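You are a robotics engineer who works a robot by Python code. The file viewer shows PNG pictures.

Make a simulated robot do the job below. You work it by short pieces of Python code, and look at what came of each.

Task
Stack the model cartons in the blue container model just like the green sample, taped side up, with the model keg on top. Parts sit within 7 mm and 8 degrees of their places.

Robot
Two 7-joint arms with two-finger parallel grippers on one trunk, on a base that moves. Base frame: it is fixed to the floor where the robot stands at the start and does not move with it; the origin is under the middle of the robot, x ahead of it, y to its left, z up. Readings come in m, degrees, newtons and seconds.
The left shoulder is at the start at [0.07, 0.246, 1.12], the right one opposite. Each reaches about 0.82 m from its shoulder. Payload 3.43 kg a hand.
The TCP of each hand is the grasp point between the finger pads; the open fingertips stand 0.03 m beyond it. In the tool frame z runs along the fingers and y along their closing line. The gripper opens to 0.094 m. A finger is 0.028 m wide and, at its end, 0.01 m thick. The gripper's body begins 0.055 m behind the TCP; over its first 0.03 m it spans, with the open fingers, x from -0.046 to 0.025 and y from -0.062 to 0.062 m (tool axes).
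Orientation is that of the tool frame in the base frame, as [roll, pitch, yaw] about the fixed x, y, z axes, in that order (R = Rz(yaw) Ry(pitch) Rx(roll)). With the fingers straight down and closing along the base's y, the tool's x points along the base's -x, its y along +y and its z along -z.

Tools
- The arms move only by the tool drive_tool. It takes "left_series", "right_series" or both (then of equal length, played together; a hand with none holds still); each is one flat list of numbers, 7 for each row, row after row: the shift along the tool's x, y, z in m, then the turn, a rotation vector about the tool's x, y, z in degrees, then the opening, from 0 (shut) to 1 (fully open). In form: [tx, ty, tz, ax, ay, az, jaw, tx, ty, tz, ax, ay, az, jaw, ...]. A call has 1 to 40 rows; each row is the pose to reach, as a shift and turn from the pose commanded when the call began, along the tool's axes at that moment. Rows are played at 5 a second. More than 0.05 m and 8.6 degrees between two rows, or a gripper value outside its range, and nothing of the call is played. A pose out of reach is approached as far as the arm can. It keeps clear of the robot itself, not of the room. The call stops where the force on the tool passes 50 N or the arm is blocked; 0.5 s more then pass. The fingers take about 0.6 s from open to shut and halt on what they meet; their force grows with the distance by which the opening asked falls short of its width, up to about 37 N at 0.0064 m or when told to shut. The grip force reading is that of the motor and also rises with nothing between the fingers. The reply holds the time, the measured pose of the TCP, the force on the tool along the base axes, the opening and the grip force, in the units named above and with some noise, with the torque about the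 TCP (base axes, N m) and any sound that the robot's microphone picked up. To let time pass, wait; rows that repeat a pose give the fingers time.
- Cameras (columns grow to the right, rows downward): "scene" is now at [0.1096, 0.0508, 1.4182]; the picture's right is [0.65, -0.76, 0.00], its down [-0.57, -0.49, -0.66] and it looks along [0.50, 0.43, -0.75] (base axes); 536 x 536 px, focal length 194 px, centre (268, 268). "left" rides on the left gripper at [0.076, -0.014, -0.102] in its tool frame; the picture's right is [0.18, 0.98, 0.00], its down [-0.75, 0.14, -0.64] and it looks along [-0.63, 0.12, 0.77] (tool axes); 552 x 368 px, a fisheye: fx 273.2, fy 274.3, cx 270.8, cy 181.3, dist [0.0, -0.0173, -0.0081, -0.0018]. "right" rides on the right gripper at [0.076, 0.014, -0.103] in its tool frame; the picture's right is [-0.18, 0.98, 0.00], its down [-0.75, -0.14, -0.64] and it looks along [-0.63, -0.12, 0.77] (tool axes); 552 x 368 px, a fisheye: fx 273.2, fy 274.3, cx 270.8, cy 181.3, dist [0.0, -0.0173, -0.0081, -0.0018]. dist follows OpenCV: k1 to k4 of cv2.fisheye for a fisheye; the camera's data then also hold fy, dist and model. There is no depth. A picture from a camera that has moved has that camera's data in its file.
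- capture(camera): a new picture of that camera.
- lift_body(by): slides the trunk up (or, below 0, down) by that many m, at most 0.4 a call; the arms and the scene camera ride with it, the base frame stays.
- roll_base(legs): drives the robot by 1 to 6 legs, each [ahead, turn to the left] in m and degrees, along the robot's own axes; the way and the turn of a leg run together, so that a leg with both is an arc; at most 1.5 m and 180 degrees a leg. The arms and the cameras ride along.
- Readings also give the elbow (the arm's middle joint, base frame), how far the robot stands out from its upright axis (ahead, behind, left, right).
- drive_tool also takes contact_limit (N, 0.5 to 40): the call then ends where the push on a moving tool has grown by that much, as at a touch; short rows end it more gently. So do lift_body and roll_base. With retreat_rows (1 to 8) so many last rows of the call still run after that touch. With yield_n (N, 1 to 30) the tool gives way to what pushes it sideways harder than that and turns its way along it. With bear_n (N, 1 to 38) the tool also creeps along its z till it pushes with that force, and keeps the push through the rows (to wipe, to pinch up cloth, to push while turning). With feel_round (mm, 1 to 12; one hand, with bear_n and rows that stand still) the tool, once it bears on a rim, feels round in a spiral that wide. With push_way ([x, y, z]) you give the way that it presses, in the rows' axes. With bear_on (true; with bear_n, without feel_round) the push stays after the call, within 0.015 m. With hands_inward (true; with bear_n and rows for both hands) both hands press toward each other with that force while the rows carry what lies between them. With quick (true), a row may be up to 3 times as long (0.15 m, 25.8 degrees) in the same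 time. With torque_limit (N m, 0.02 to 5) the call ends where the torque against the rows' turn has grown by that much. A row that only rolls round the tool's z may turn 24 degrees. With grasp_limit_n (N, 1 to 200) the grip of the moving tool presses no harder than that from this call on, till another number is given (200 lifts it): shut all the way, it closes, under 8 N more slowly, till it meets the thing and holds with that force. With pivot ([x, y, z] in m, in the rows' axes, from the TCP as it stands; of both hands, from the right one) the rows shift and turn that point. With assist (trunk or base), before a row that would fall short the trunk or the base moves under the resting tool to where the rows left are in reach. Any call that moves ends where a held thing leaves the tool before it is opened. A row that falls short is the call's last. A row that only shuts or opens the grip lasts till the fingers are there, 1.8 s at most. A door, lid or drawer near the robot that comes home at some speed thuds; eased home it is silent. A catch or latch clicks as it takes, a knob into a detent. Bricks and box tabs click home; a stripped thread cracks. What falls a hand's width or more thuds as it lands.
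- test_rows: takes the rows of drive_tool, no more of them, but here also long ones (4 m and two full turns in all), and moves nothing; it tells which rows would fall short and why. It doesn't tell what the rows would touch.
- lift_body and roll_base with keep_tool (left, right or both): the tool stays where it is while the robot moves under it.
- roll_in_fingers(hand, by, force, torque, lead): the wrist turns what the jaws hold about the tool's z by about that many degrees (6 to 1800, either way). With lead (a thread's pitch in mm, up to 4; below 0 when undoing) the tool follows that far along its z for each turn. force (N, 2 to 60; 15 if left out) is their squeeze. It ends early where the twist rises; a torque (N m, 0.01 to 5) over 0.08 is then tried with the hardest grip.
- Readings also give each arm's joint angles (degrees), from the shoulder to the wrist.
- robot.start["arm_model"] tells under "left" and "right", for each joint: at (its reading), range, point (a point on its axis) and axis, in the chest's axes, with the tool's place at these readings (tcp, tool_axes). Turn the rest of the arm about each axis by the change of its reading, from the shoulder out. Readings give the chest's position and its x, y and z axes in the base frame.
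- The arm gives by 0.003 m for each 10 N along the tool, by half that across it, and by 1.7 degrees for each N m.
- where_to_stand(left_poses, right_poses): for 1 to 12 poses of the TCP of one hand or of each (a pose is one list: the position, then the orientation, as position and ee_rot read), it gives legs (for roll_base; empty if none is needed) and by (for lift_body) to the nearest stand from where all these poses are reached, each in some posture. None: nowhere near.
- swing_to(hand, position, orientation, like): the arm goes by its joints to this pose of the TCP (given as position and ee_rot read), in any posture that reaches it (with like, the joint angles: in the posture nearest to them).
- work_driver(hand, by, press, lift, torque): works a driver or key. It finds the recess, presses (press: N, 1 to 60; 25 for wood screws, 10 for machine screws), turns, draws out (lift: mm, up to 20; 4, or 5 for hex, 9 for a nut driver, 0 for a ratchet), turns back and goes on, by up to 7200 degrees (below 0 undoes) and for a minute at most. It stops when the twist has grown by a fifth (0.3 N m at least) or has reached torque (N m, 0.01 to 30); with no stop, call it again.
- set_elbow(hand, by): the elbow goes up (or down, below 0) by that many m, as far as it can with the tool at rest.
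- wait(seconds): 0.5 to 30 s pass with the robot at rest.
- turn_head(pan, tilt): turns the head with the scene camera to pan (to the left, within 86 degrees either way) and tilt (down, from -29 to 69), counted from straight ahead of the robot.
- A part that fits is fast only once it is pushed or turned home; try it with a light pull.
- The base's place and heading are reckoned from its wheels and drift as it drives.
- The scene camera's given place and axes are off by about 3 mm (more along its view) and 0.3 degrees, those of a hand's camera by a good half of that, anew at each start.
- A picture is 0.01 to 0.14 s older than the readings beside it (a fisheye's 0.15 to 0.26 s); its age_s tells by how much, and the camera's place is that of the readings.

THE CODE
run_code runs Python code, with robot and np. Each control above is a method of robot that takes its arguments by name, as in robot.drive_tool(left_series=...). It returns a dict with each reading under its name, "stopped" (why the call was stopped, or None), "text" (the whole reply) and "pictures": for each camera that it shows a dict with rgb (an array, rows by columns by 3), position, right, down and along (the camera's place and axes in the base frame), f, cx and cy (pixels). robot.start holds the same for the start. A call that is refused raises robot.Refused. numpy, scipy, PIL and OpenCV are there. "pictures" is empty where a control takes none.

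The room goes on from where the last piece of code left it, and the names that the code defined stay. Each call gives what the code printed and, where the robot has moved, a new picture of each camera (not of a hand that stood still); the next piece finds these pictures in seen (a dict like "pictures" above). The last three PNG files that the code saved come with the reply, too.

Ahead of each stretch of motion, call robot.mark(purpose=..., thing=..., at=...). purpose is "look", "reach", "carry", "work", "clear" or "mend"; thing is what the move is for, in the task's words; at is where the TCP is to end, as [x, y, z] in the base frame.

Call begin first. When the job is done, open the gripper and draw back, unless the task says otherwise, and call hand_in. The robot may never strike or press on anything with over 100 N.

Request:
begin()

```text
The code runs in /workdir/runs/start0.
time_s: 0.0
left_position: [0.347, 0.4834, 1.1978]
left_ee_rot: [179.9, 0.1, 179.9]
left_force: [-0.1, -0.6, -0.2]
left_ft_torque: [0.03, 0.02, 0.02]
left_width: 0.0938
left_finger_force: 0.0
left_joint angles: [169.6, -10.2, -52.2, 98.9, 45.1, -99.5, -22.8]
left_elbow: [0.1409, 0.2183, 1.4023]
right_position: [0.3569, 0.0287, 1.2984]
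right_ee_rot: [179.9, 0.1, 180.0]
right_force: [0.3, -1.0, 0.2]
right_ft_torque: [0.0, -0.01, -0.02]
right_width: 0.094
right_finger_force: 0.0
right_joint angles: [153.5, 6.3, 74.0, 71.2, 103.1, 132.6, -164.6]
right_elbow: [0.2081, -0.2529, 1.3782]
trunk travel left (down, up): [-0.7, 0.14]
robot x, y, heading: [-0.0003, 0.0012, 0.0]
stands out: [0.413, 0.272, 0.545, 0.323]
chest position: [0.0005, 0.0007, 1.1195]
chest axes: [[1.0, 0.0, -0.0001], [0.0, 1.0, -0.0001], [0.0001, 0.0001, 1.0]]
head pan, tilt: [40.4, 48.9]
at 0 s; pictures: scene, right, left
```

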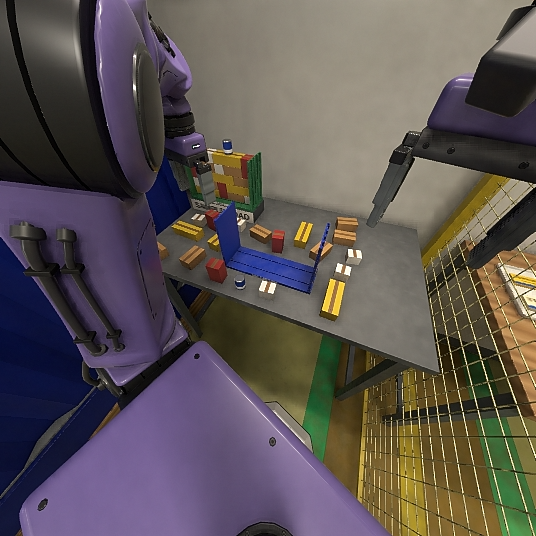

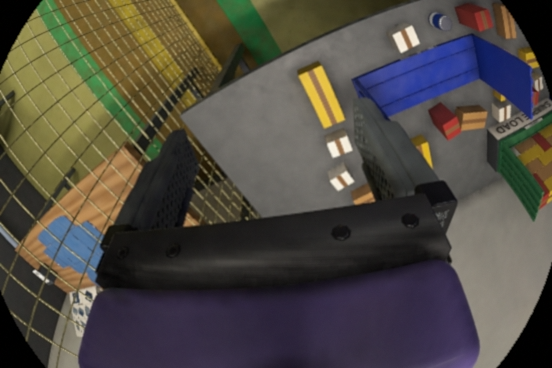

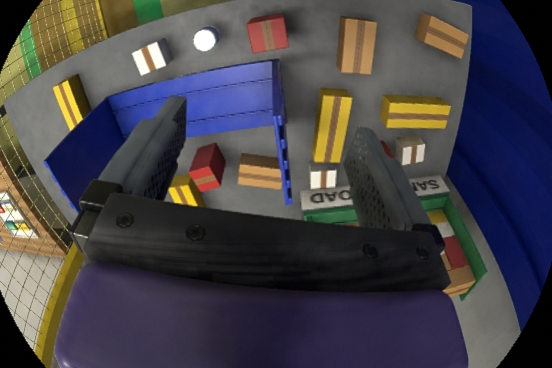

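```python
from PIL import Image
import cv2, json
print(robot.start.keys())
P=robot.start['pictures']
for k,v in P.items():
    print(k,{a:(b if a!='rgb' else b.shape) for a,b in v.items()})
def save(img,name,box=None,s=1):
    im=Image.fromarray(np.asarray(img).astype(np.uint8))
    if box: im=im.crop(box)
    im=im.resize((int(im.width*s),int(im.height*s)),Image.LANCZOS)
    im.save(name)
save(P['scene']['rgb'],'a.png',(140,120,400,340),4.5)
save(P['left']['rgb'],'b.png',None,2.3)
save(P['right']['rgb'],'c.png',(276,0,552,230),4)
print(robot.start['arm_model'])
```

```text
dict_keys(['stopped', 'text', 'time_s', 'left_position', 'left_ee_rot', 'left_force', 'left_ft_torque', 'left_width', 'left_finger_force', 'left_joint angles', 'left_elbow', 'right_position', 'right_ee_rot', 'right_force', 'right_ft_torque', 'right_width', 'right_finger_force', 'right_joint angles', 'right_elbow', 'trunk travel left (down, up)', 'robot x, y, heading', 'stands out', 'chest position', 'chest axes', 'head pan, tilt', 'pictures', 'arm_model'])
scene {'position': array([0.1096, 0.0508, 1.4182]), 'right': array([ 0.6479, -0.7617,  0.    ]), 'down': array([-0.5737, -0.488 , -0.6578]), 'along': array([ 0.5011,  0.4262, -0.7532]), 'f': 193.7, 'cx': 268.0, 'cy': 268.0, 'age_s': 0.037, 'rgb': (536, 536, 3)}
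right {'position': array([0.2812, 0.0435, 1.4019]), 'right': array([1.842e-01, 9.829e-01, 8.000e-04]), 'down': array([ 0.7529, -0.1416,  0.6426]), 'along': array([ 0.6318, -0.1178, -0.7662]), 'f': 273.2, 'cx': 270.8, 'cy': 181.3, 'fy': 274.3, 'dist': array([ 0.    , -0.0173, -0.0081, -0.0018]), 'model': 'fisheye', 'age_s': 0.181, 'rgb': (368, 552, 3)}
left {'position': array([0.2706, 0.4676, 1.3001]), 'right': array([-0.1833,  0.9831,  0.001 ]), 'down': array([0.7531, 0.1398, 0.6429]), 'along': array([ 0.6319,  0.1185, -0.7659]), 'f': 273.2, 'cx': 270.8, 'cy': 181.3, 'fy': 274.3, 'dist': array([ 0.    , -0.0173, -0.0081, -0.0018]), 'model': 'fisheye', 'age_s': 0.242, 'rgb': (368, 552, 3)}
{'left': {'at': [169.6, -10.16, -52.21, 98.94, 45.15, -99.55, -22.79], 'range': [[-66.0, 170.0], [-23.0, 147.0], [-147.0, 147.0], [2.0, 144.0], [-164.0, 164.0], [-164.0, 164.0], [-172.0, 172.0]], 'point': [[0.0699, 0.1769, 0.0001], [0.0699, 0.2461, 0.0001], [0.0853, 0.2308, 0.0842], [0.1399, 0.2181, 0.2812], [0.2115, 0.3017, 0.2964], [0.3462, 0.4827, 0.2682], [0.3463, 0.4828, 0.2132]], 'axis': [[0.0, -1.0, -0.0001], [-0.9836, 0.0, 0.1804], [-0.1776, 0.1765, -0.9682], [-0.7578, 0.6031, 0.2489], [-0.5926, -0.7959, 0.1241], [0.334, -0.7992, 0.4997], [-0.0013, -0.0011, 1.0]], 'slides': [False, False, False, False, False, False, False], 'tcp': [0.3465, 0.4829, 0.0782], 'tool_axes': [[-1.0, 0.001, -0.0013], [0.001, 1.0, 0.0011], [0.0013, 0.0011, -1.0]]}, 'right': {'at': [153.53, 6.3, 73.99, 71.23, 103.08, 132.64, -164.55], 'range': [[-66.0, 170.0], [-23.0, 147.0], [-147.0, 147.0], [2.0, 144.0], [-164.0, 164.0], [-164.0, 164.0], [-172.0, 172.0]], 'point': [[0.0699, -0.1772, 0.0001], [0.0699, -0.2464, 0.0], [0.1084, -0.256, 0.0773], [0.2068, -0.2499, 0.2568], [0.2615, -0.1691, 0.3099], [0.3572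, 0.0286, 0.3689], [0.3573, 0.0287, 0.3139]], 'axis': [[0.0, -1.0, -0.0001], [0.8952, 0.0001, -0.4456], [0.4429, -0.1099, 0.8898], [-0.847, 0.274, 0.4555], [0.4208, 0.8692, 0.2596], [-0.2294, 0.8355, -0.4992], [0.0013, 0.0015, -1.0]], 'slides': [False, False, False, False, False, False, False], 'tcp': [0.3575, 0.0289, 0.1789], 'tool_axes': [[-1.0, 0.0007, -0.0013], [0.0007, 1.0, 0.0015], [0.0013, 0.0015, -1.0]]}}
at 0 s; pictures: a.png, b.png, c.png
```

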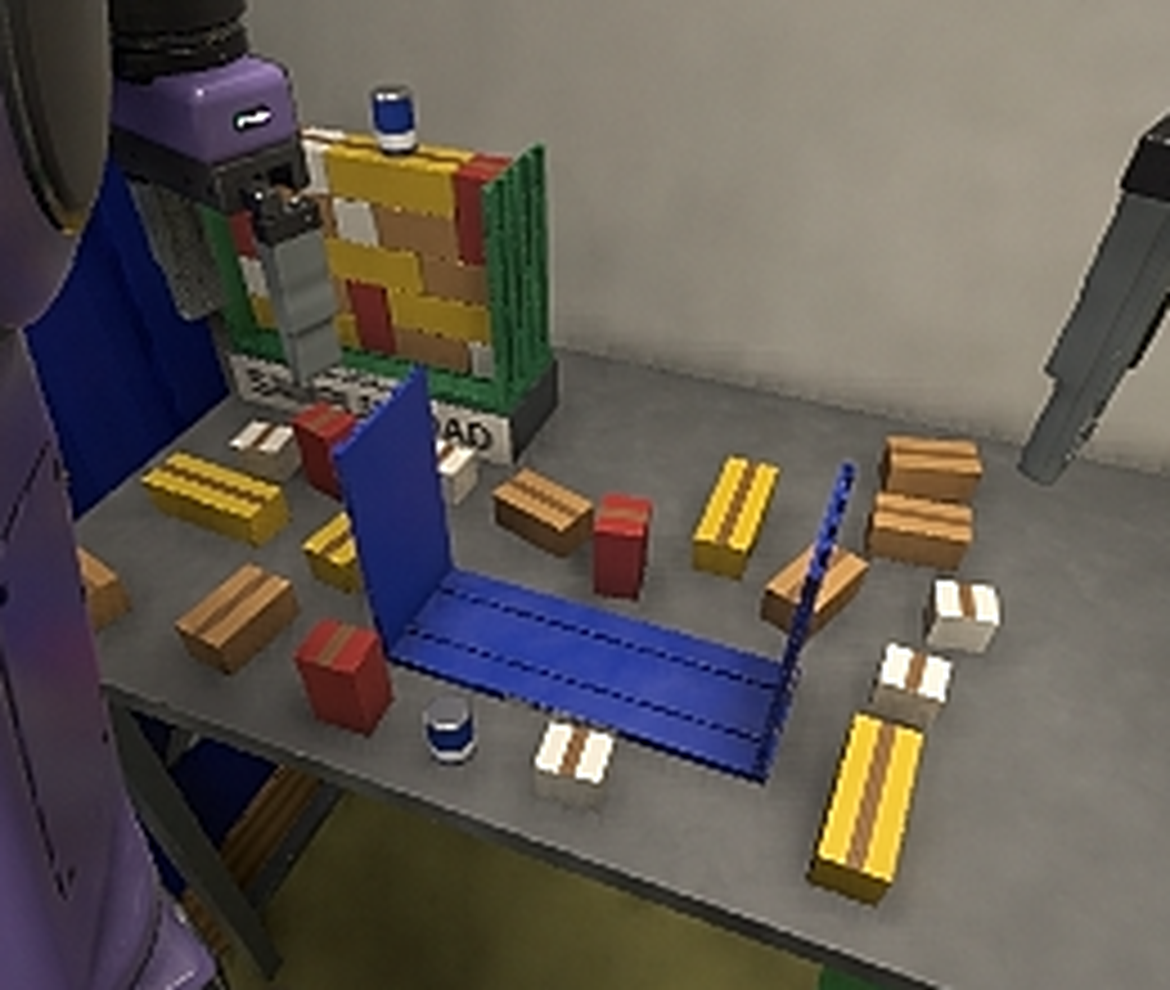

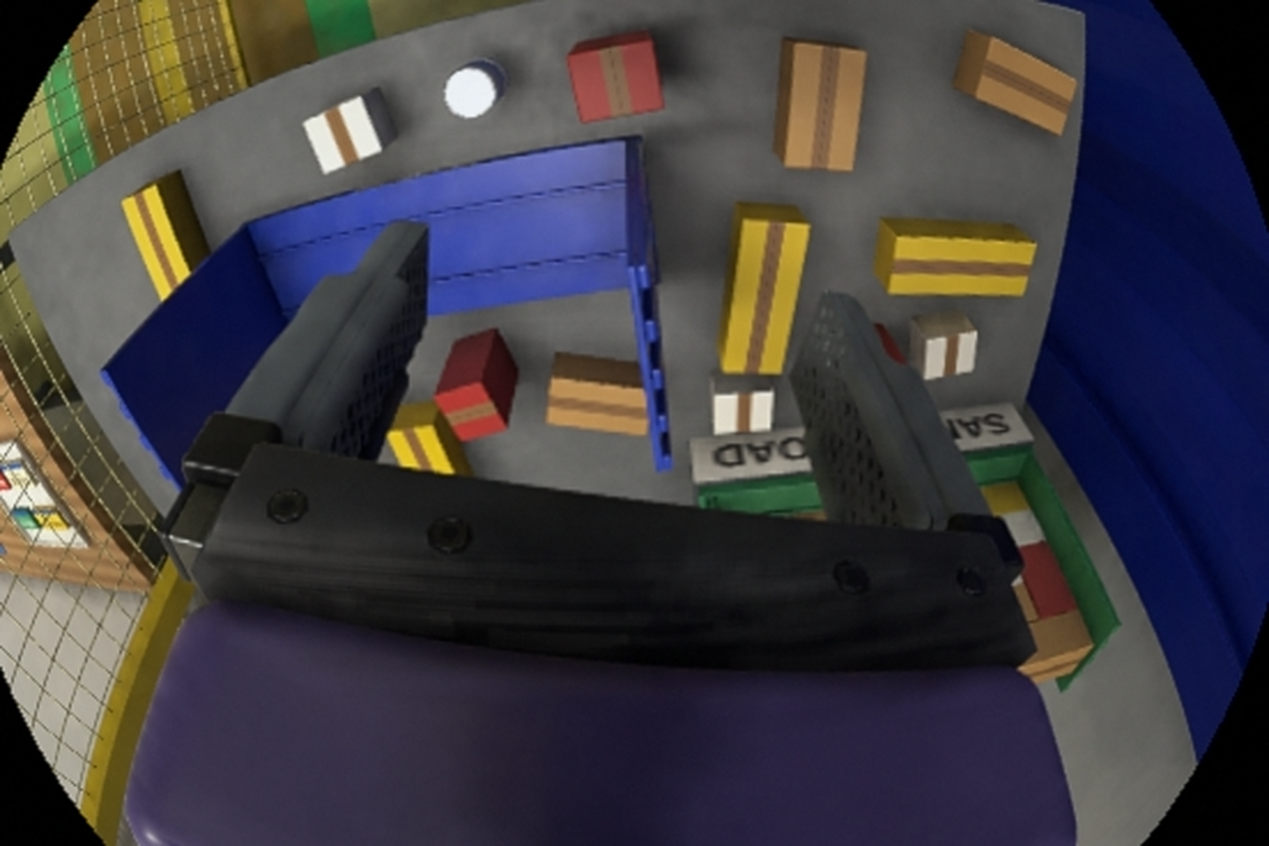

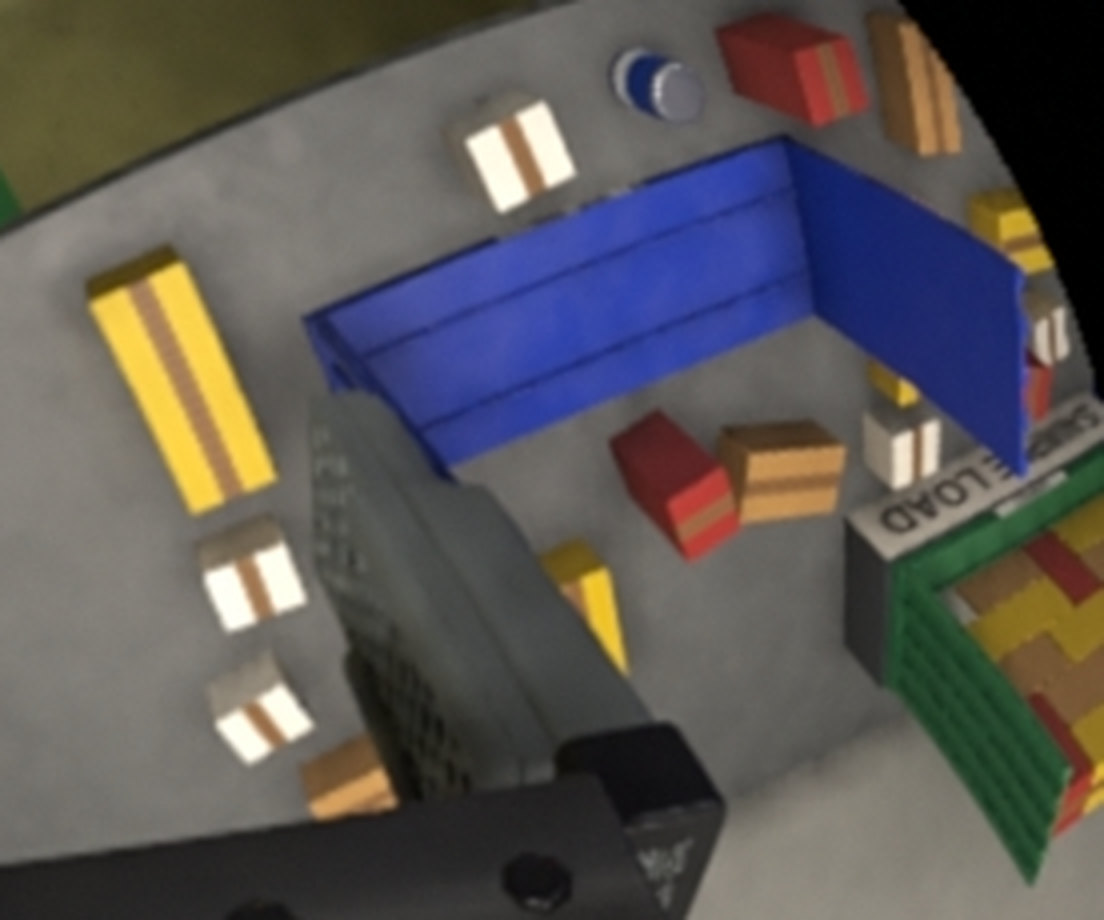

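```python
from scipy.spatial.transform import Rotation as Rot
from scipy.optimize import least_squares
def camR(c): return np.stack([c['right'],c['down'],c['along']],1)
def proj(c,X):
    X=np.atleast_2d(np.asarray(X,float)); q=(X-c['position'])@camR(c)
    if c.get('model')=='fisheye':
        r=np.hypot(q[:,0],q[:,1]); th=np.arctan2(r,q[:,2]); k=c['dist']
        td=th*(1+k[0]*th**2+k[1]*th**4+k[2]*th**6+k[3]*th**8)
        s=td/np.maximum(r,1e-12)
        return np.stack([c['cx']+c['f']*q[:,0]*s,c['cy']+c['fy']*q[:,1]*s],1)
    return np.stack([c['cx']+c['f']*q[:,0]/q[:,2],c['cy']+c['f']*q[:,1]/q[:,2]],1)
def ray(c,uv):
    uv=np.atleast_2d(np.asarray(uv,float))
    if c.get('model')=='fisheye':
        a=(uv[:,0]-c['cx'])/c['f']; b=(uv[:,1]-c['cy'])/c['fy']; td=np.hypot(a,b); k=c['dist']; th=td.copy()
        for _ in range(20):
            f=th*(1+k[0]*th**2+k[1]*th**4+k[2]*th**6+k[3]*th**8)-td
            df=1+3*k[0]*th**2+5*k[1]*th**4+7*k[2]*th**6+9*k[3]*th**8
            th-=f/df
        s=np.sin(th)/np.maximum(td,1e-12); d=np.stack([a*s,b*s,np.cos(th)],1)
    else:
        d=np.stack([(uv[:,0]-c['cx'])/c['f'],(uv[:,1]-c['cy'])/c['f'],np.ones(len(uv))],1)
    d=d@camR(c).T
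    return d/np.linalg.norm(d,axis=1,keepdims=True)
def onz(c,uv,z):
    d=ray(c,uv); t=(z-c['position'][2])/d[:,2]
    return c['position']+d*t[:,None]
def tri(obs):
    A=np.zeros((3,3));b=np.zeros(3)
    for c,uv in obs:
        d=ray(c,uv)[0]; M=np.eye(3)-np.outer(d,d); A+=M; b+=M@c['position']
    X=np.linalg.solve(A,b)
    return X,[np.round(proj(c,X)[0]-uv,1) for c,uv in obs]
def avgcap(name,n=8):
    cs=[]
    for i in range(n):
        r=robot.capture(camera=name); cs.append(r['pictures'][name])
    c=dict(cs[-1]); c['rgb']=np.mean([x['rgb'].astype(float) for x in cs],0)
    for k in ['position','right','down','along']: c[k]=np.mean([x[k] for x in cs],0)
    return c
np.set_printoptions(precision=4,suppress=True,linewidth=150)
import time
t=time.time()
S0=avgcap('scene');L0=avgcap('left');R0=avgcap('right')
print(time.time()-t)
def sc(x,y): return (140+x/4.5-.5,120+y/4.5-.5)
def lc(x,y): return (x/2.3-.5,y/2.3-.5)
def rc(x,y): return (276+x/4-.5,y/4-.5)
print('front left corner',tri([(S0,sc(388,658)),(L0,lc(628,140)),(R0,rc(785,138))]))
print('front right corner',tri([(S0,sc(765,780)),(L0,lc(247,224)),(R0,rc(305,318))]))
print('left wall top front',tri([(S0,sc(335,452)),(L0,lc(636,270)),(R0,rc(1020,268))]))
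print('left wall top back',tri([(S0,sc(420,368)),(L0,lc(662,468)),(R0,rc(1025,475))]))
print('keg top',tri([(S0,sc(449,712)),(L0,lc(470,92)),(R0,rc(677,92))]))
print('white top',tri([(S0,sc(575,752)),(L0,lc(342,135)),(R0,rc(521,155))]))
print('red top',tri([(S0,sc(337,645)),(L0,lc(616,82)),(R0,rc(832,82))]))
print('yellow top',tri([(S0,sc(872,795)),(R0,rc(185,385))]))
print('sample base corner',tri([(S0,sc(513,460)),(L0,lc(691,440)),(R0,rc(848,515))]))
save(S0['rgb'],'a.png',(175,130,275,230),10)
```

```text
19.040771484375
front left corner (array([0.3818, 0.492 , 0.8646]), [array([0.6, 0.4]), array([ 0.2, -0.4]), array([0.9, 0.3])])
front right corner (array([0.4889, 0.1831, 0.8533]), [array([0.3, 1. ]), array([-0.3,  0.6]), array([1.4, 0.3])])
left wall top front (array([0.3818, 0.494 , 1.0702]), [array([0.9, 0.7]), array([ 0.5, -0.7]), array([1.2, 0.5])])
left wall top back (array([0.4908, 0.5291, 1.0706]), [array([0.6, 0.8]), array([0.2, 1.1]), array([ 0.9, -0.1])])
keg top (array([0.356 , 0.3853, 0.9008]), [array([0.6, 0.8]), array([-0.1,  0.2]), array([1.6, 0.3])])
white top (array([0.3948, 0.2938, 0.8914]), [array([0.6, 0.8]), array([-0.1,  0.3]), array([1.6, 0.1])])
red top (array([0.3319, 0.475 , 0.9321]), [array([0.9, 0.8]), array([0.2, 0.3]), array([1.5, 0. ])])
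yellow top (array([0.4997, 0.1085, 0.8972]), [array([0.7, 0.5]), array([ 1.4, -0.1])])
sample base corner (array([0.6504, 0.602 , 0.8629]), [array([-0.1,  1.4]), array([-0.5,  1.5]), array([1.2, 0.7])])
at 0 s; pictures: a.png
```

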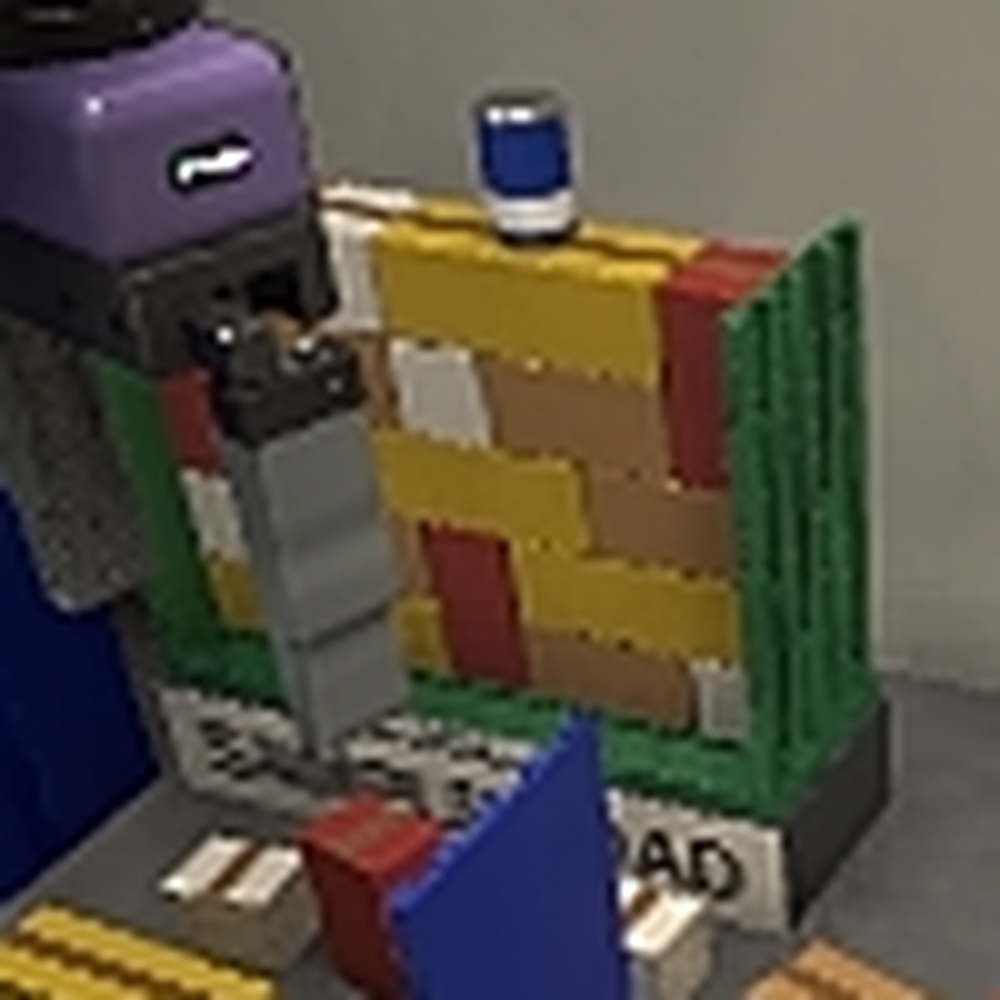

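```python
def sample(c,X):
    uv=proj(c,X.reshape(-1,3)).reshape(X.shape[:-1]+(2,)).astype(np.float32)-0.5
    return cv2.remap(c['rgb'].astype(np.float32),uv[...,0],uv[...,1],cv2.INTER_CUBIC).clip(0,255)
def topview(c,z,x0,x1,y0,y1,res=0.001,grid=0.1):
    xs=np.arange(x1,x0,-res); ys=np.arange(y1,y0,-res)
    X=np.stack(np.broadcast_arrays(xs[:,None],ys[None,:],z),-1)
    im=sample(c,X).astype(np.uint8).copy()
    for gx in np.arange(np.ceil(x0/grid)*grid,x1,grid):
        r=int(round((x1-gx)/res)); cv2.line(im,(0,r),(im.shape[1],r),(0,255,255),1); cv2.putText(im,'%.2f'%gx,(2,r-2),0,0.4,(0,255,255))
    for gy in np.arange(np.ceil(y0/grid)*grid,y1,grid):
        r=int(round((y1-gy)/res)); cv2.line(im,(r,0),(r,im.shape[0]),(0,255,255),1); cv2.putText(im,'%.2f'%gy,(r+2,12),0,0.4,(0,255,255))
    return im
save(topview(S0,0.893,0.1,1.0,-0.25,0.95),'a.png')
save(topview(L0,0.893,0.1,1.0,-0.25,0.95),'b.png')
save(topview(R0,0.893,0.1,1.0,-0.25,0.95),'c.png')
print(onz(S0,[(439,372),(417,230),(165,270)],0.855))
print(onz(L0,[(5,105),(471,7),(448,175)],0.855))
```

```text
[[ 0.499  -0.2079  0.855 ]
 [ 1.113  -0.0069  0.855 ]
 [ 0.2212  0.6631  0.855 ]]
[[ 0.5104 -0.1902  0.855 ]
 [ 0.1622  0.8213  0.855 ]
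 [ 0.539   0.959   0.855 ]]
at 0 s; pictures: a.png, b.png, c.png
```

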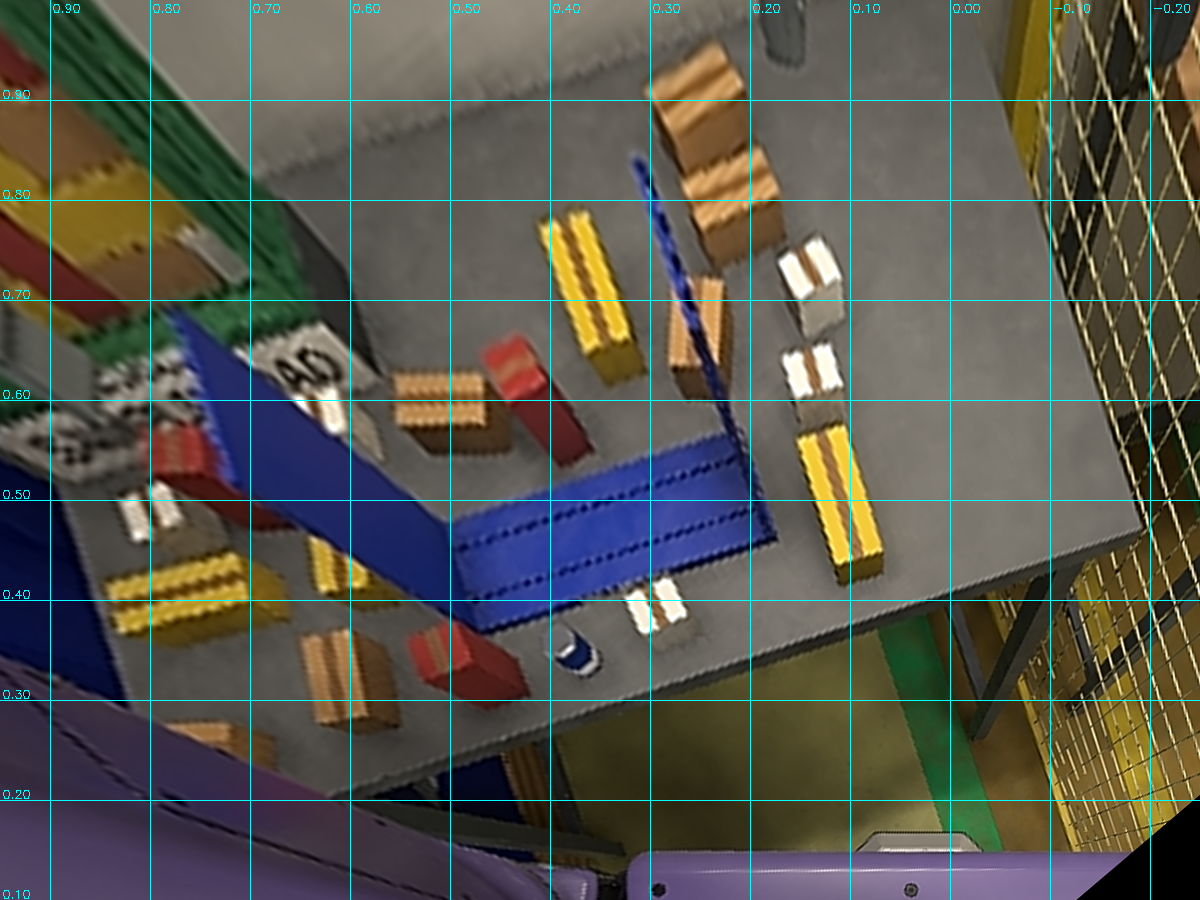

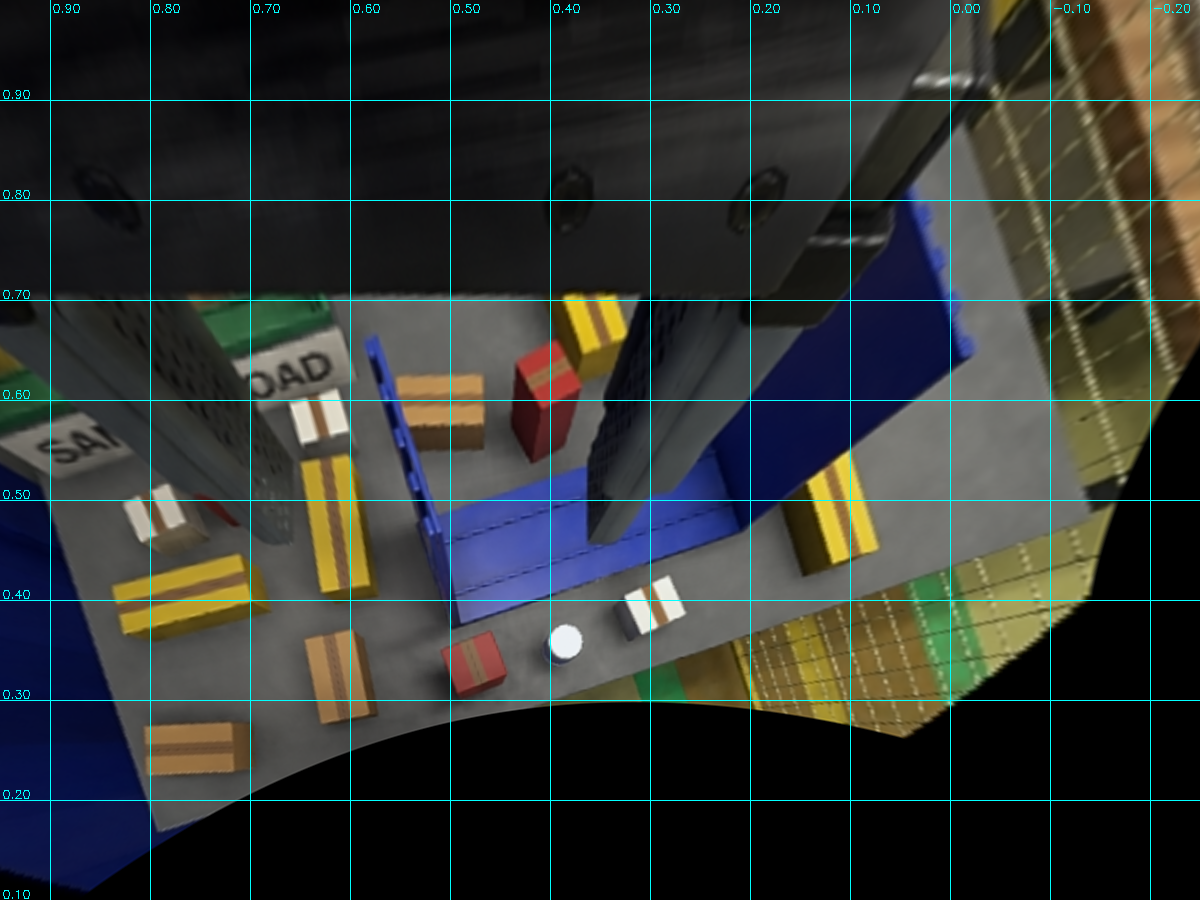

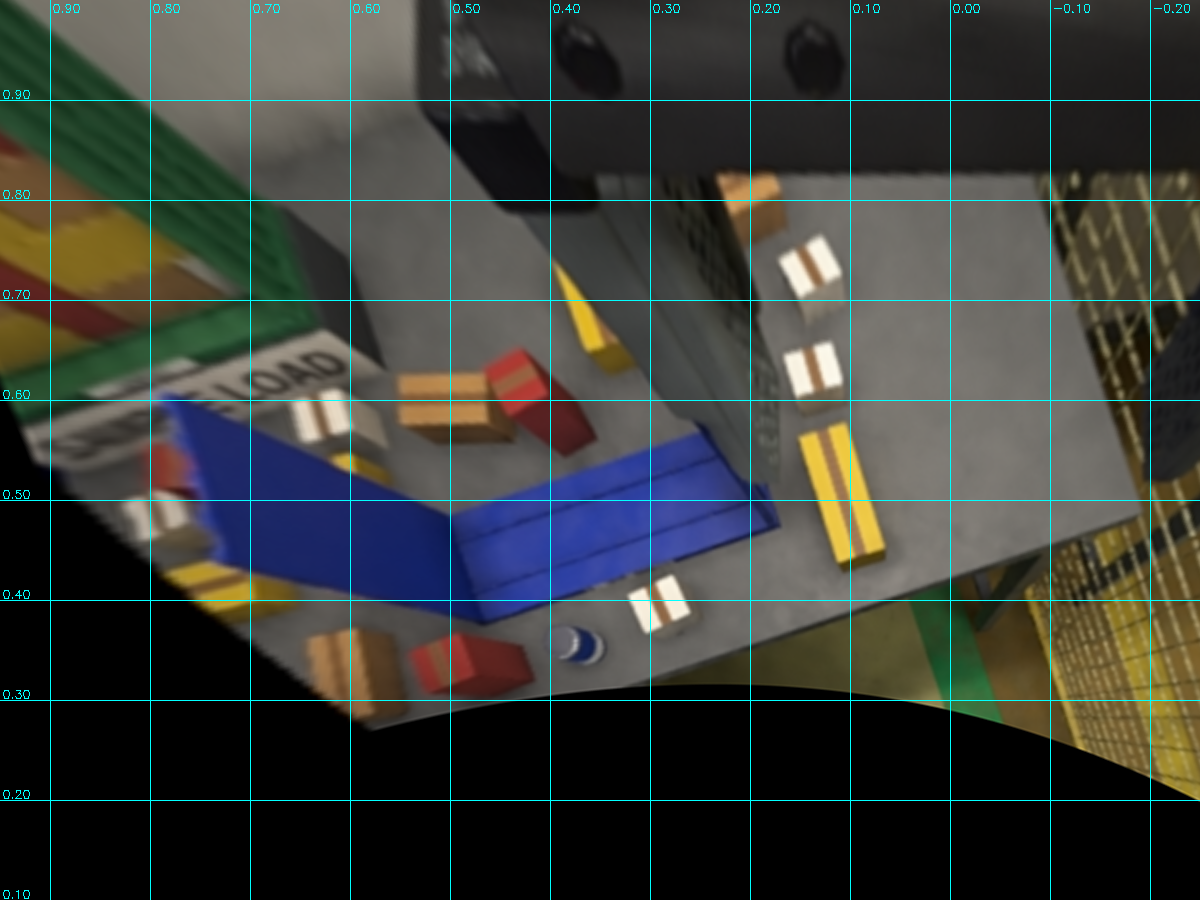

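```python
from scipy.ndimage import map_coordinates, gaussian_filter
def Rz(a):
    a=np.radians(a); return np.array([[np.cos(a),-np.sin(a),0],[np.sin(a),np.cos(a),0],[0,0,1]])
# box: dict(c=centre, R=axes (len,depth,up), s=sizes)
def mkbox(x,y,zb,yaw,s): return dict(c=np.array([x,y,zb+s[2]/2]),R=Rz(yaw),s=np.array(s,float))
def hit(b,o,D):
    # distance along rays D from o to the box (inf if none)
    ol=(o-b['c'])@b['R']; dl=D@b['R']; dl=np.where(abs(dl)<1e-12,1e-12,dl)
    t1=(-b['s']/2-ol)/dl; t2=(b['s']/2-ol)/dl
    tn=np.minimum(t1,t2).max(-1); tf=np.maximum(t1,t2).min(-1)
    return np.where((tn<tf)&(tf>0),tn,np.inf)
EDG=[]
for ax in range(3):
    o=[i for i in range(3) if i!=ax]
    for s1 in(-1,1):
        for s2 in(-1,1):
            a=np.zeros(3);a[o[0]]=s1;a[o[1]]=s2;b=a.copy();a[ax]=-1;b[ax]=1
            EDG.append((a,b,((o[0],s1),(o[1],s2))))
def vis_edges(b,c):
    ol=(c['position']-b['c'])@b['R']; out=[]
    for a,e,fs in EDG:
        if any(ol[ax]*s>b['s'][ax]/2 for ax,s in fs): out.append((a,e,fs))
    return out
def W(b,u): return b['c']+(np.asarray(u)*b['s']/2)@b['R'].T
def draw(c,boxes,box=None,s=3,col=(0,255,255),gain=1.0):
    im=Image.fromarray((np.asarray(c['rgb'],float)*gain).clip(0,255).astype(np.uint8))
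    if box is None: box=(0,0,im.width,im.height)
    box=tuple(int(v) for v in box)
    im=im.crop(box); im=np.array(im.resize((int(im.width*s),int(im.height*s)),Image.BICUBIC))
    for b in boxes:
        if (b['c']-c['position'])@c['along']<0.01: continue
        for a,e,fs in vis_edges(b,c):
            t=np.linspace(0,1,12)[:,None]; uv=(proj(c,W(b,a+(e-a)*t))-box[:2])*s-0.5
            cv2.polylines(im,[np.round(uv*16).astype(np.int32)],False,col,1,cv2.LINE_AA,4)
    return im
DIM={'W':[0.043,0.050,0.04],'B':[0.088,0.050,0.04],'Y':[0.133,0.050,0.04],'R':[0.043,0.050,0.08]}
ZT=0.853
# name: x,y,yaw of the tape
C0={'W1':(0.395,0.294,28),'W2':(0.629,0.138,15),'W3':(0.733,0.139,30),'W4':(0.582,0.630,16),'W5':(0.488,0.796,22),
'Y1':(0.505,0.108,17),'Y2':(0.715,0.368,20),'Y3':(0.474,0.614,8),'Y4':(0.406,0.770,104),
'B1':(0.323,0.614,11),'B2':(0.252,0.760,91),'B3':(0.600,0.511,90),'B4':(0.675,0.252,-2),'B5':(0.813,0.218,112),'B6':(0.905,0.255,122),
'R1':(0.332,0.477,19),'R2':(0.588,0.408,125),'R3':(0.515,0.712,10)}
def boxes_of(C): return {k:mkbox(v[0],v[1],ZT,v[2],DIM[k[0]]) for k,v in C.items()}
B0=boxes_of(C0)
save(draw(S0,B0.values(),(140,190,380,330),5),'a.png')
save(draw(L0,B0.values(),(40,0,490,230),2.8),'b.png')
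save(draw(R0,B0.values(),(286,0,552,220),4.5),'c.png')
```

```text
at 0 s; pictures: a.png, b.png, c.png
```

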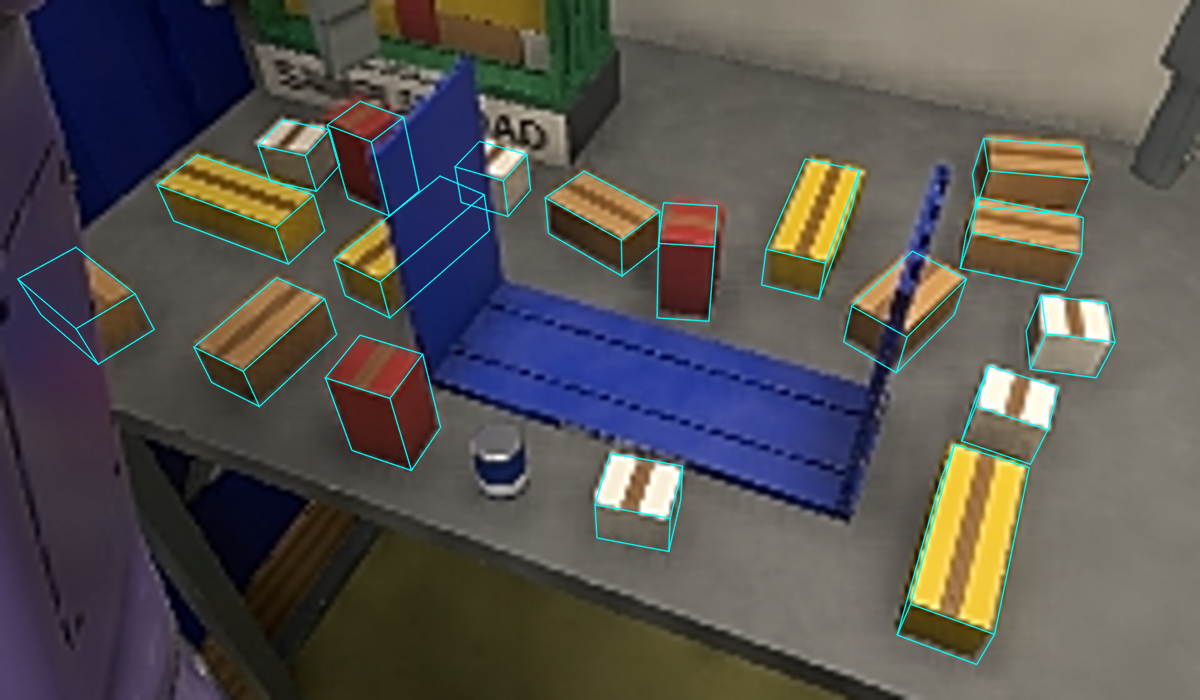

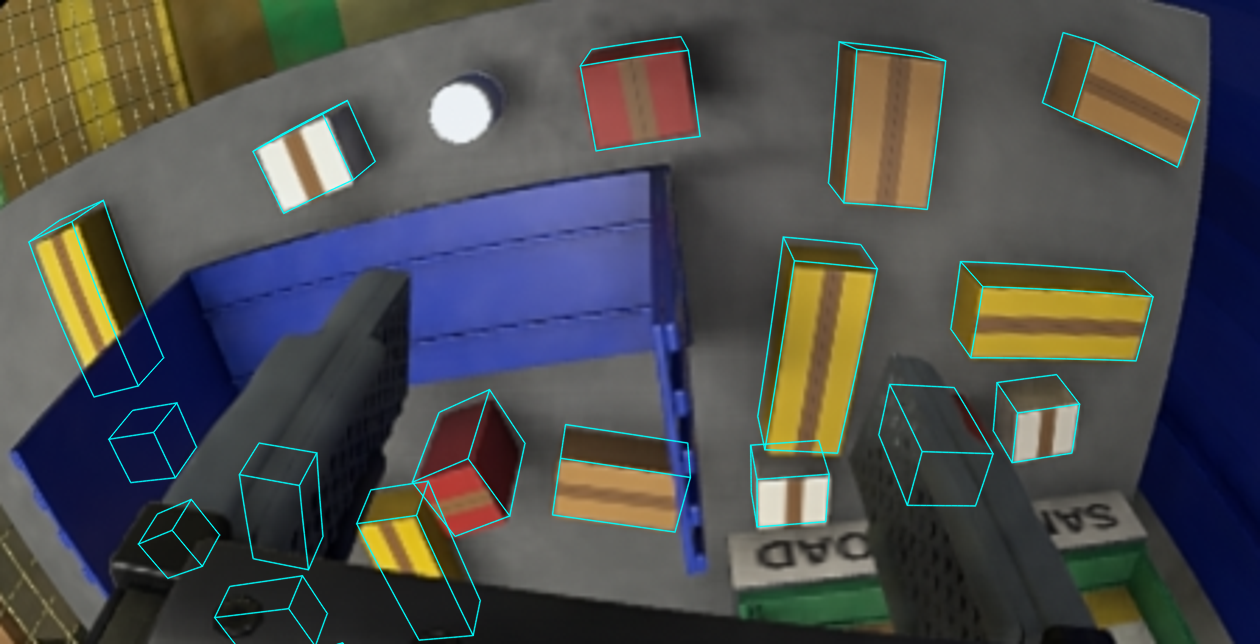

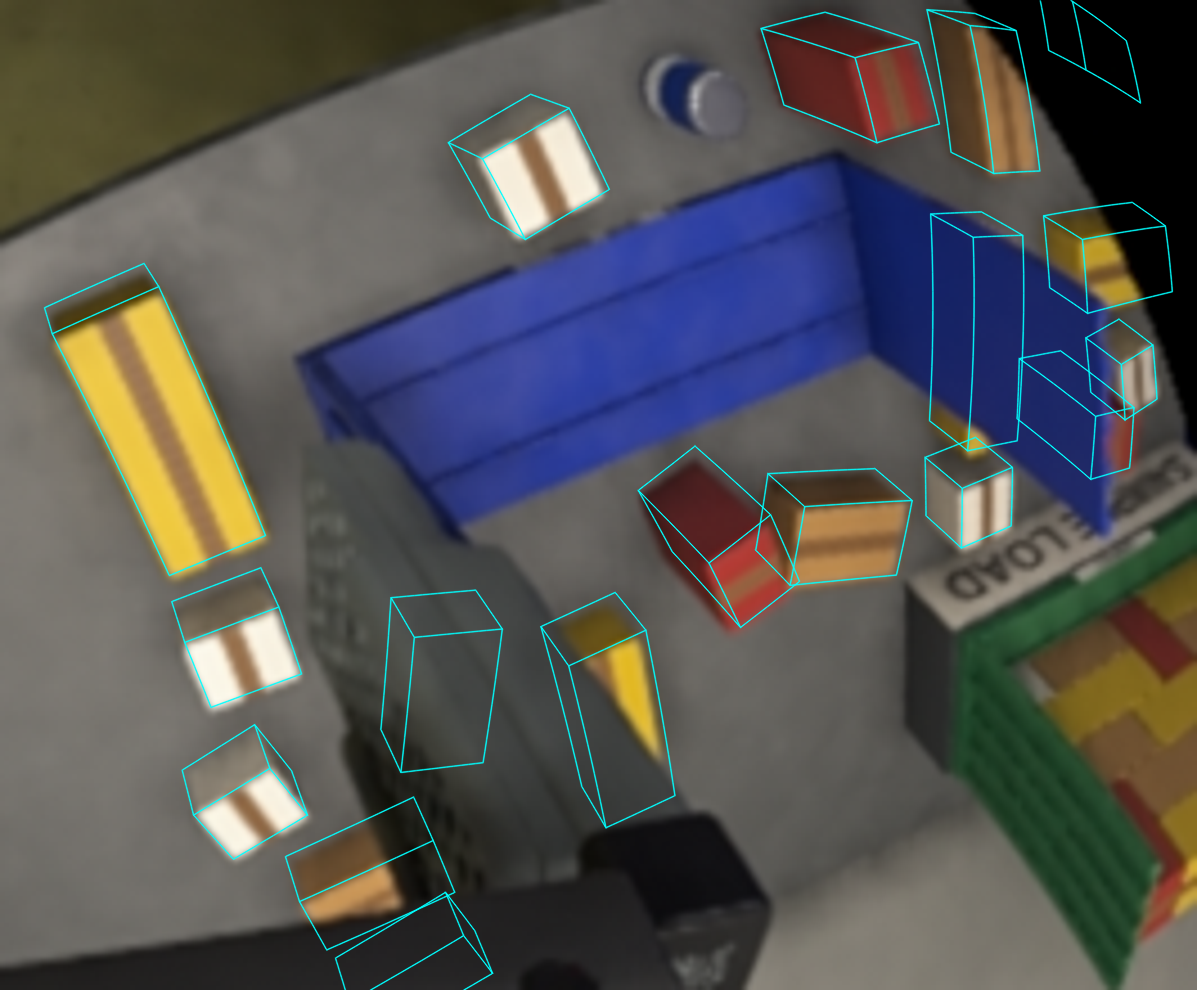

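```python
def corr(c,p):
    # p: shift(3) and rotation vector(3, rad) in camera axes
    R=camR(c); c2=dict(c); R2=R@Rot.from_rotvec(p[3:6]).as_matrix()
    c2['position']=c['position']+R@p[:3]; c2['right'],c2['down'],c2['along']=R2.T
    return c2
def measure(c,b,occl,mask=None,rng=2.5,step=2.0,minc=6,skip=None,sig=0.5,trim=2.0):
    if '_g' not in c: c['_g']=gaussian_filter(np.asarray(c['rgb'],float),(sig,sig,0))
    img=c['_g']; H,Wd=img.shape[:2]; out=[]
    if (b['c']-c['position'])@c['along']<0.0: return out
    for a,e,fs in vis_edges(b,c):
        if skip and skip(fs): continue
        pp=proj(c,W(b,a+(e-a)*np.linspace(0,1,8)[:,None])); L=np.linalg.norm(np.diff(pp,axis=0),axis=1).sum()
        if L<2*trim+1: continue
        n=int(np.clip((L-2*trim)/step,1,30)); t=np.linspace(trim/L,1-trim/L,n) if n>1 else np.array([.5])
        U=a+(e-a)*t[:,None]; X=W(b,U); uv=proj(c,X); tg=proj(c,W(b,U+(e-a)*1e-3))-uv; tg/=np.linalg.norm(tg,axis=1,keepdims=True)
        nr=np.stack([-tg[:,1],tg[:,0]],1)
        ok=(uv[:,0]>4)&(uv[:,0]<Wd-4)&(uv[:,1]>4)&(uv[:,1]<H-4)
        dist=np.linalg.norm(X-c['position'],axis=1)
        for off in(-1.5,0,1.5):
            D=ray(c,uv+nr*off)
            for o in occl:
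                if o is b: continue
                ok&=~(hit(o,c['position'],D)<dist-0.002)
        if mask is not None:
            ok&=~mask[np.clip(uv[:,1].astype(int),0,H-1),np.clip(uv[:,0].astype(int),0,Wd-1)]
        if not ok.any(): continue
        s=np.arange(-rng-0.5,rng+0.51,0.25)
        pts=uv[:,None,:]+nr[:,None,:]*s[None,:,None]-0.5
        pr=np.stack([np.mean([map_coordinates(img[...,k],[pts[...,1]+tg[:,None,1]*q,pts[...,0]+tg[:,None,0]*q],order=1,mode='nearest') for q in(-.7,0,.7)],0) for k in range(3)],-1)
        g=np.linalg.norm(pr[:,4:]-pr[:,:-4],axis=-1); sm=s[2:-2]
        for i in np.where(ok)[0]:
            j=np.argmax(g[i])
            if j==0 or j==len(sm)-1 or g[i,j]<minc: continue
            w=np.clip(g[i]-0.7*g[i,j],0,None)*(abs(sm-sm[j])<1.3); d=(w*sm).sum()/w.sum()
            out.append((U[i],uv[i]+nr[i]*d,nr[i],min(1,g[i,j]/20)))
    return out
def eres(c,b,m):
    return ((proj(c,W(b,m[0]))-m[1])*m[2]).sum(1)*m[3]
def pack(ms): return [np.array([m[i] for m in ms]) for i in range(4)]
def polymask(shape,polys,dil=3):
    m=np.zeros(shape[:2],np.uint8)
    for p in polys: cv2.fillPoly(m,[np.array(p,np.int32)],1)
    return cv2.dilate(m,np.ones((2*dil+1,2*dil+1),np.uint8))>0
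def lens(m):
    yy,xx=np.mgrid[:368,:552]; return m|(np.hypot(xx-270.8,yy-181.3)>272)
MLo=lens(polymask((368,552),[[(0,368),(70,230),(82,185),(100,178),(138,122),(156,114),(172,96),(187,97),(186,140),(166,202),(356,222),(343,163),(358,127),(372,129),(428,224),(443,232),(452,285),(552,368)]]))
MRo=lens(polymask((368,552),[[(0,368),(100,232),(130,215),(168,133),(186,128),(198,160),(192,222),(378,201),(362,165),(352,100),(371,97),(388,120),(400,122),(437,180),(450,186),(458,205),(455,265),(552,368)]]))
MS0=polymask((536,536),[[(0,0),(150,0),(200,135),(218,200),(195,200),(165,160),(152,200),(170,330),(0,536)]])
# container: x,y,yaw, inner length, depth, floor thickness, wall height, wall thickness
def cont(p,zt):
    x,y,yaw,Li,Dp,ft,wh,wt=p; R=Rz(yaw+90); o=np.array([x,y,0]); l=R[:,0]
    return {'floor':dict(c=o+[0,0,zt+ft/2],R=R,s=np.array([Li+2*wt,Dp,ft])),
            'wl':dict(c=o+l*(Li/2+wt/2)+[0,0,zt+ft+wh/2],R=R,s=np.array([wt,Dp,wh])),
            'wr':dict(c=o-l*(Li/2+wt/2)+[0,0,zt+ft+wh/2],R=R,s=np.array([wt,Dp,wh]))}
CP=np.array([0.490,0.356,19,0.322,0.115,0.006,0.21,0.004])
K=cont(CP,ZT)
save(draw(S0,K.values(),(190,190,350,310),7),'a.png')
save(draw(L0,K.values(),(30,40,310,230),4),'b.png')
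save(draw(R0,K.values(),(336,20,552,140),5.5),'c.png')
```

```text
at 0 s; pictures: a.png, b.png, c.png
```

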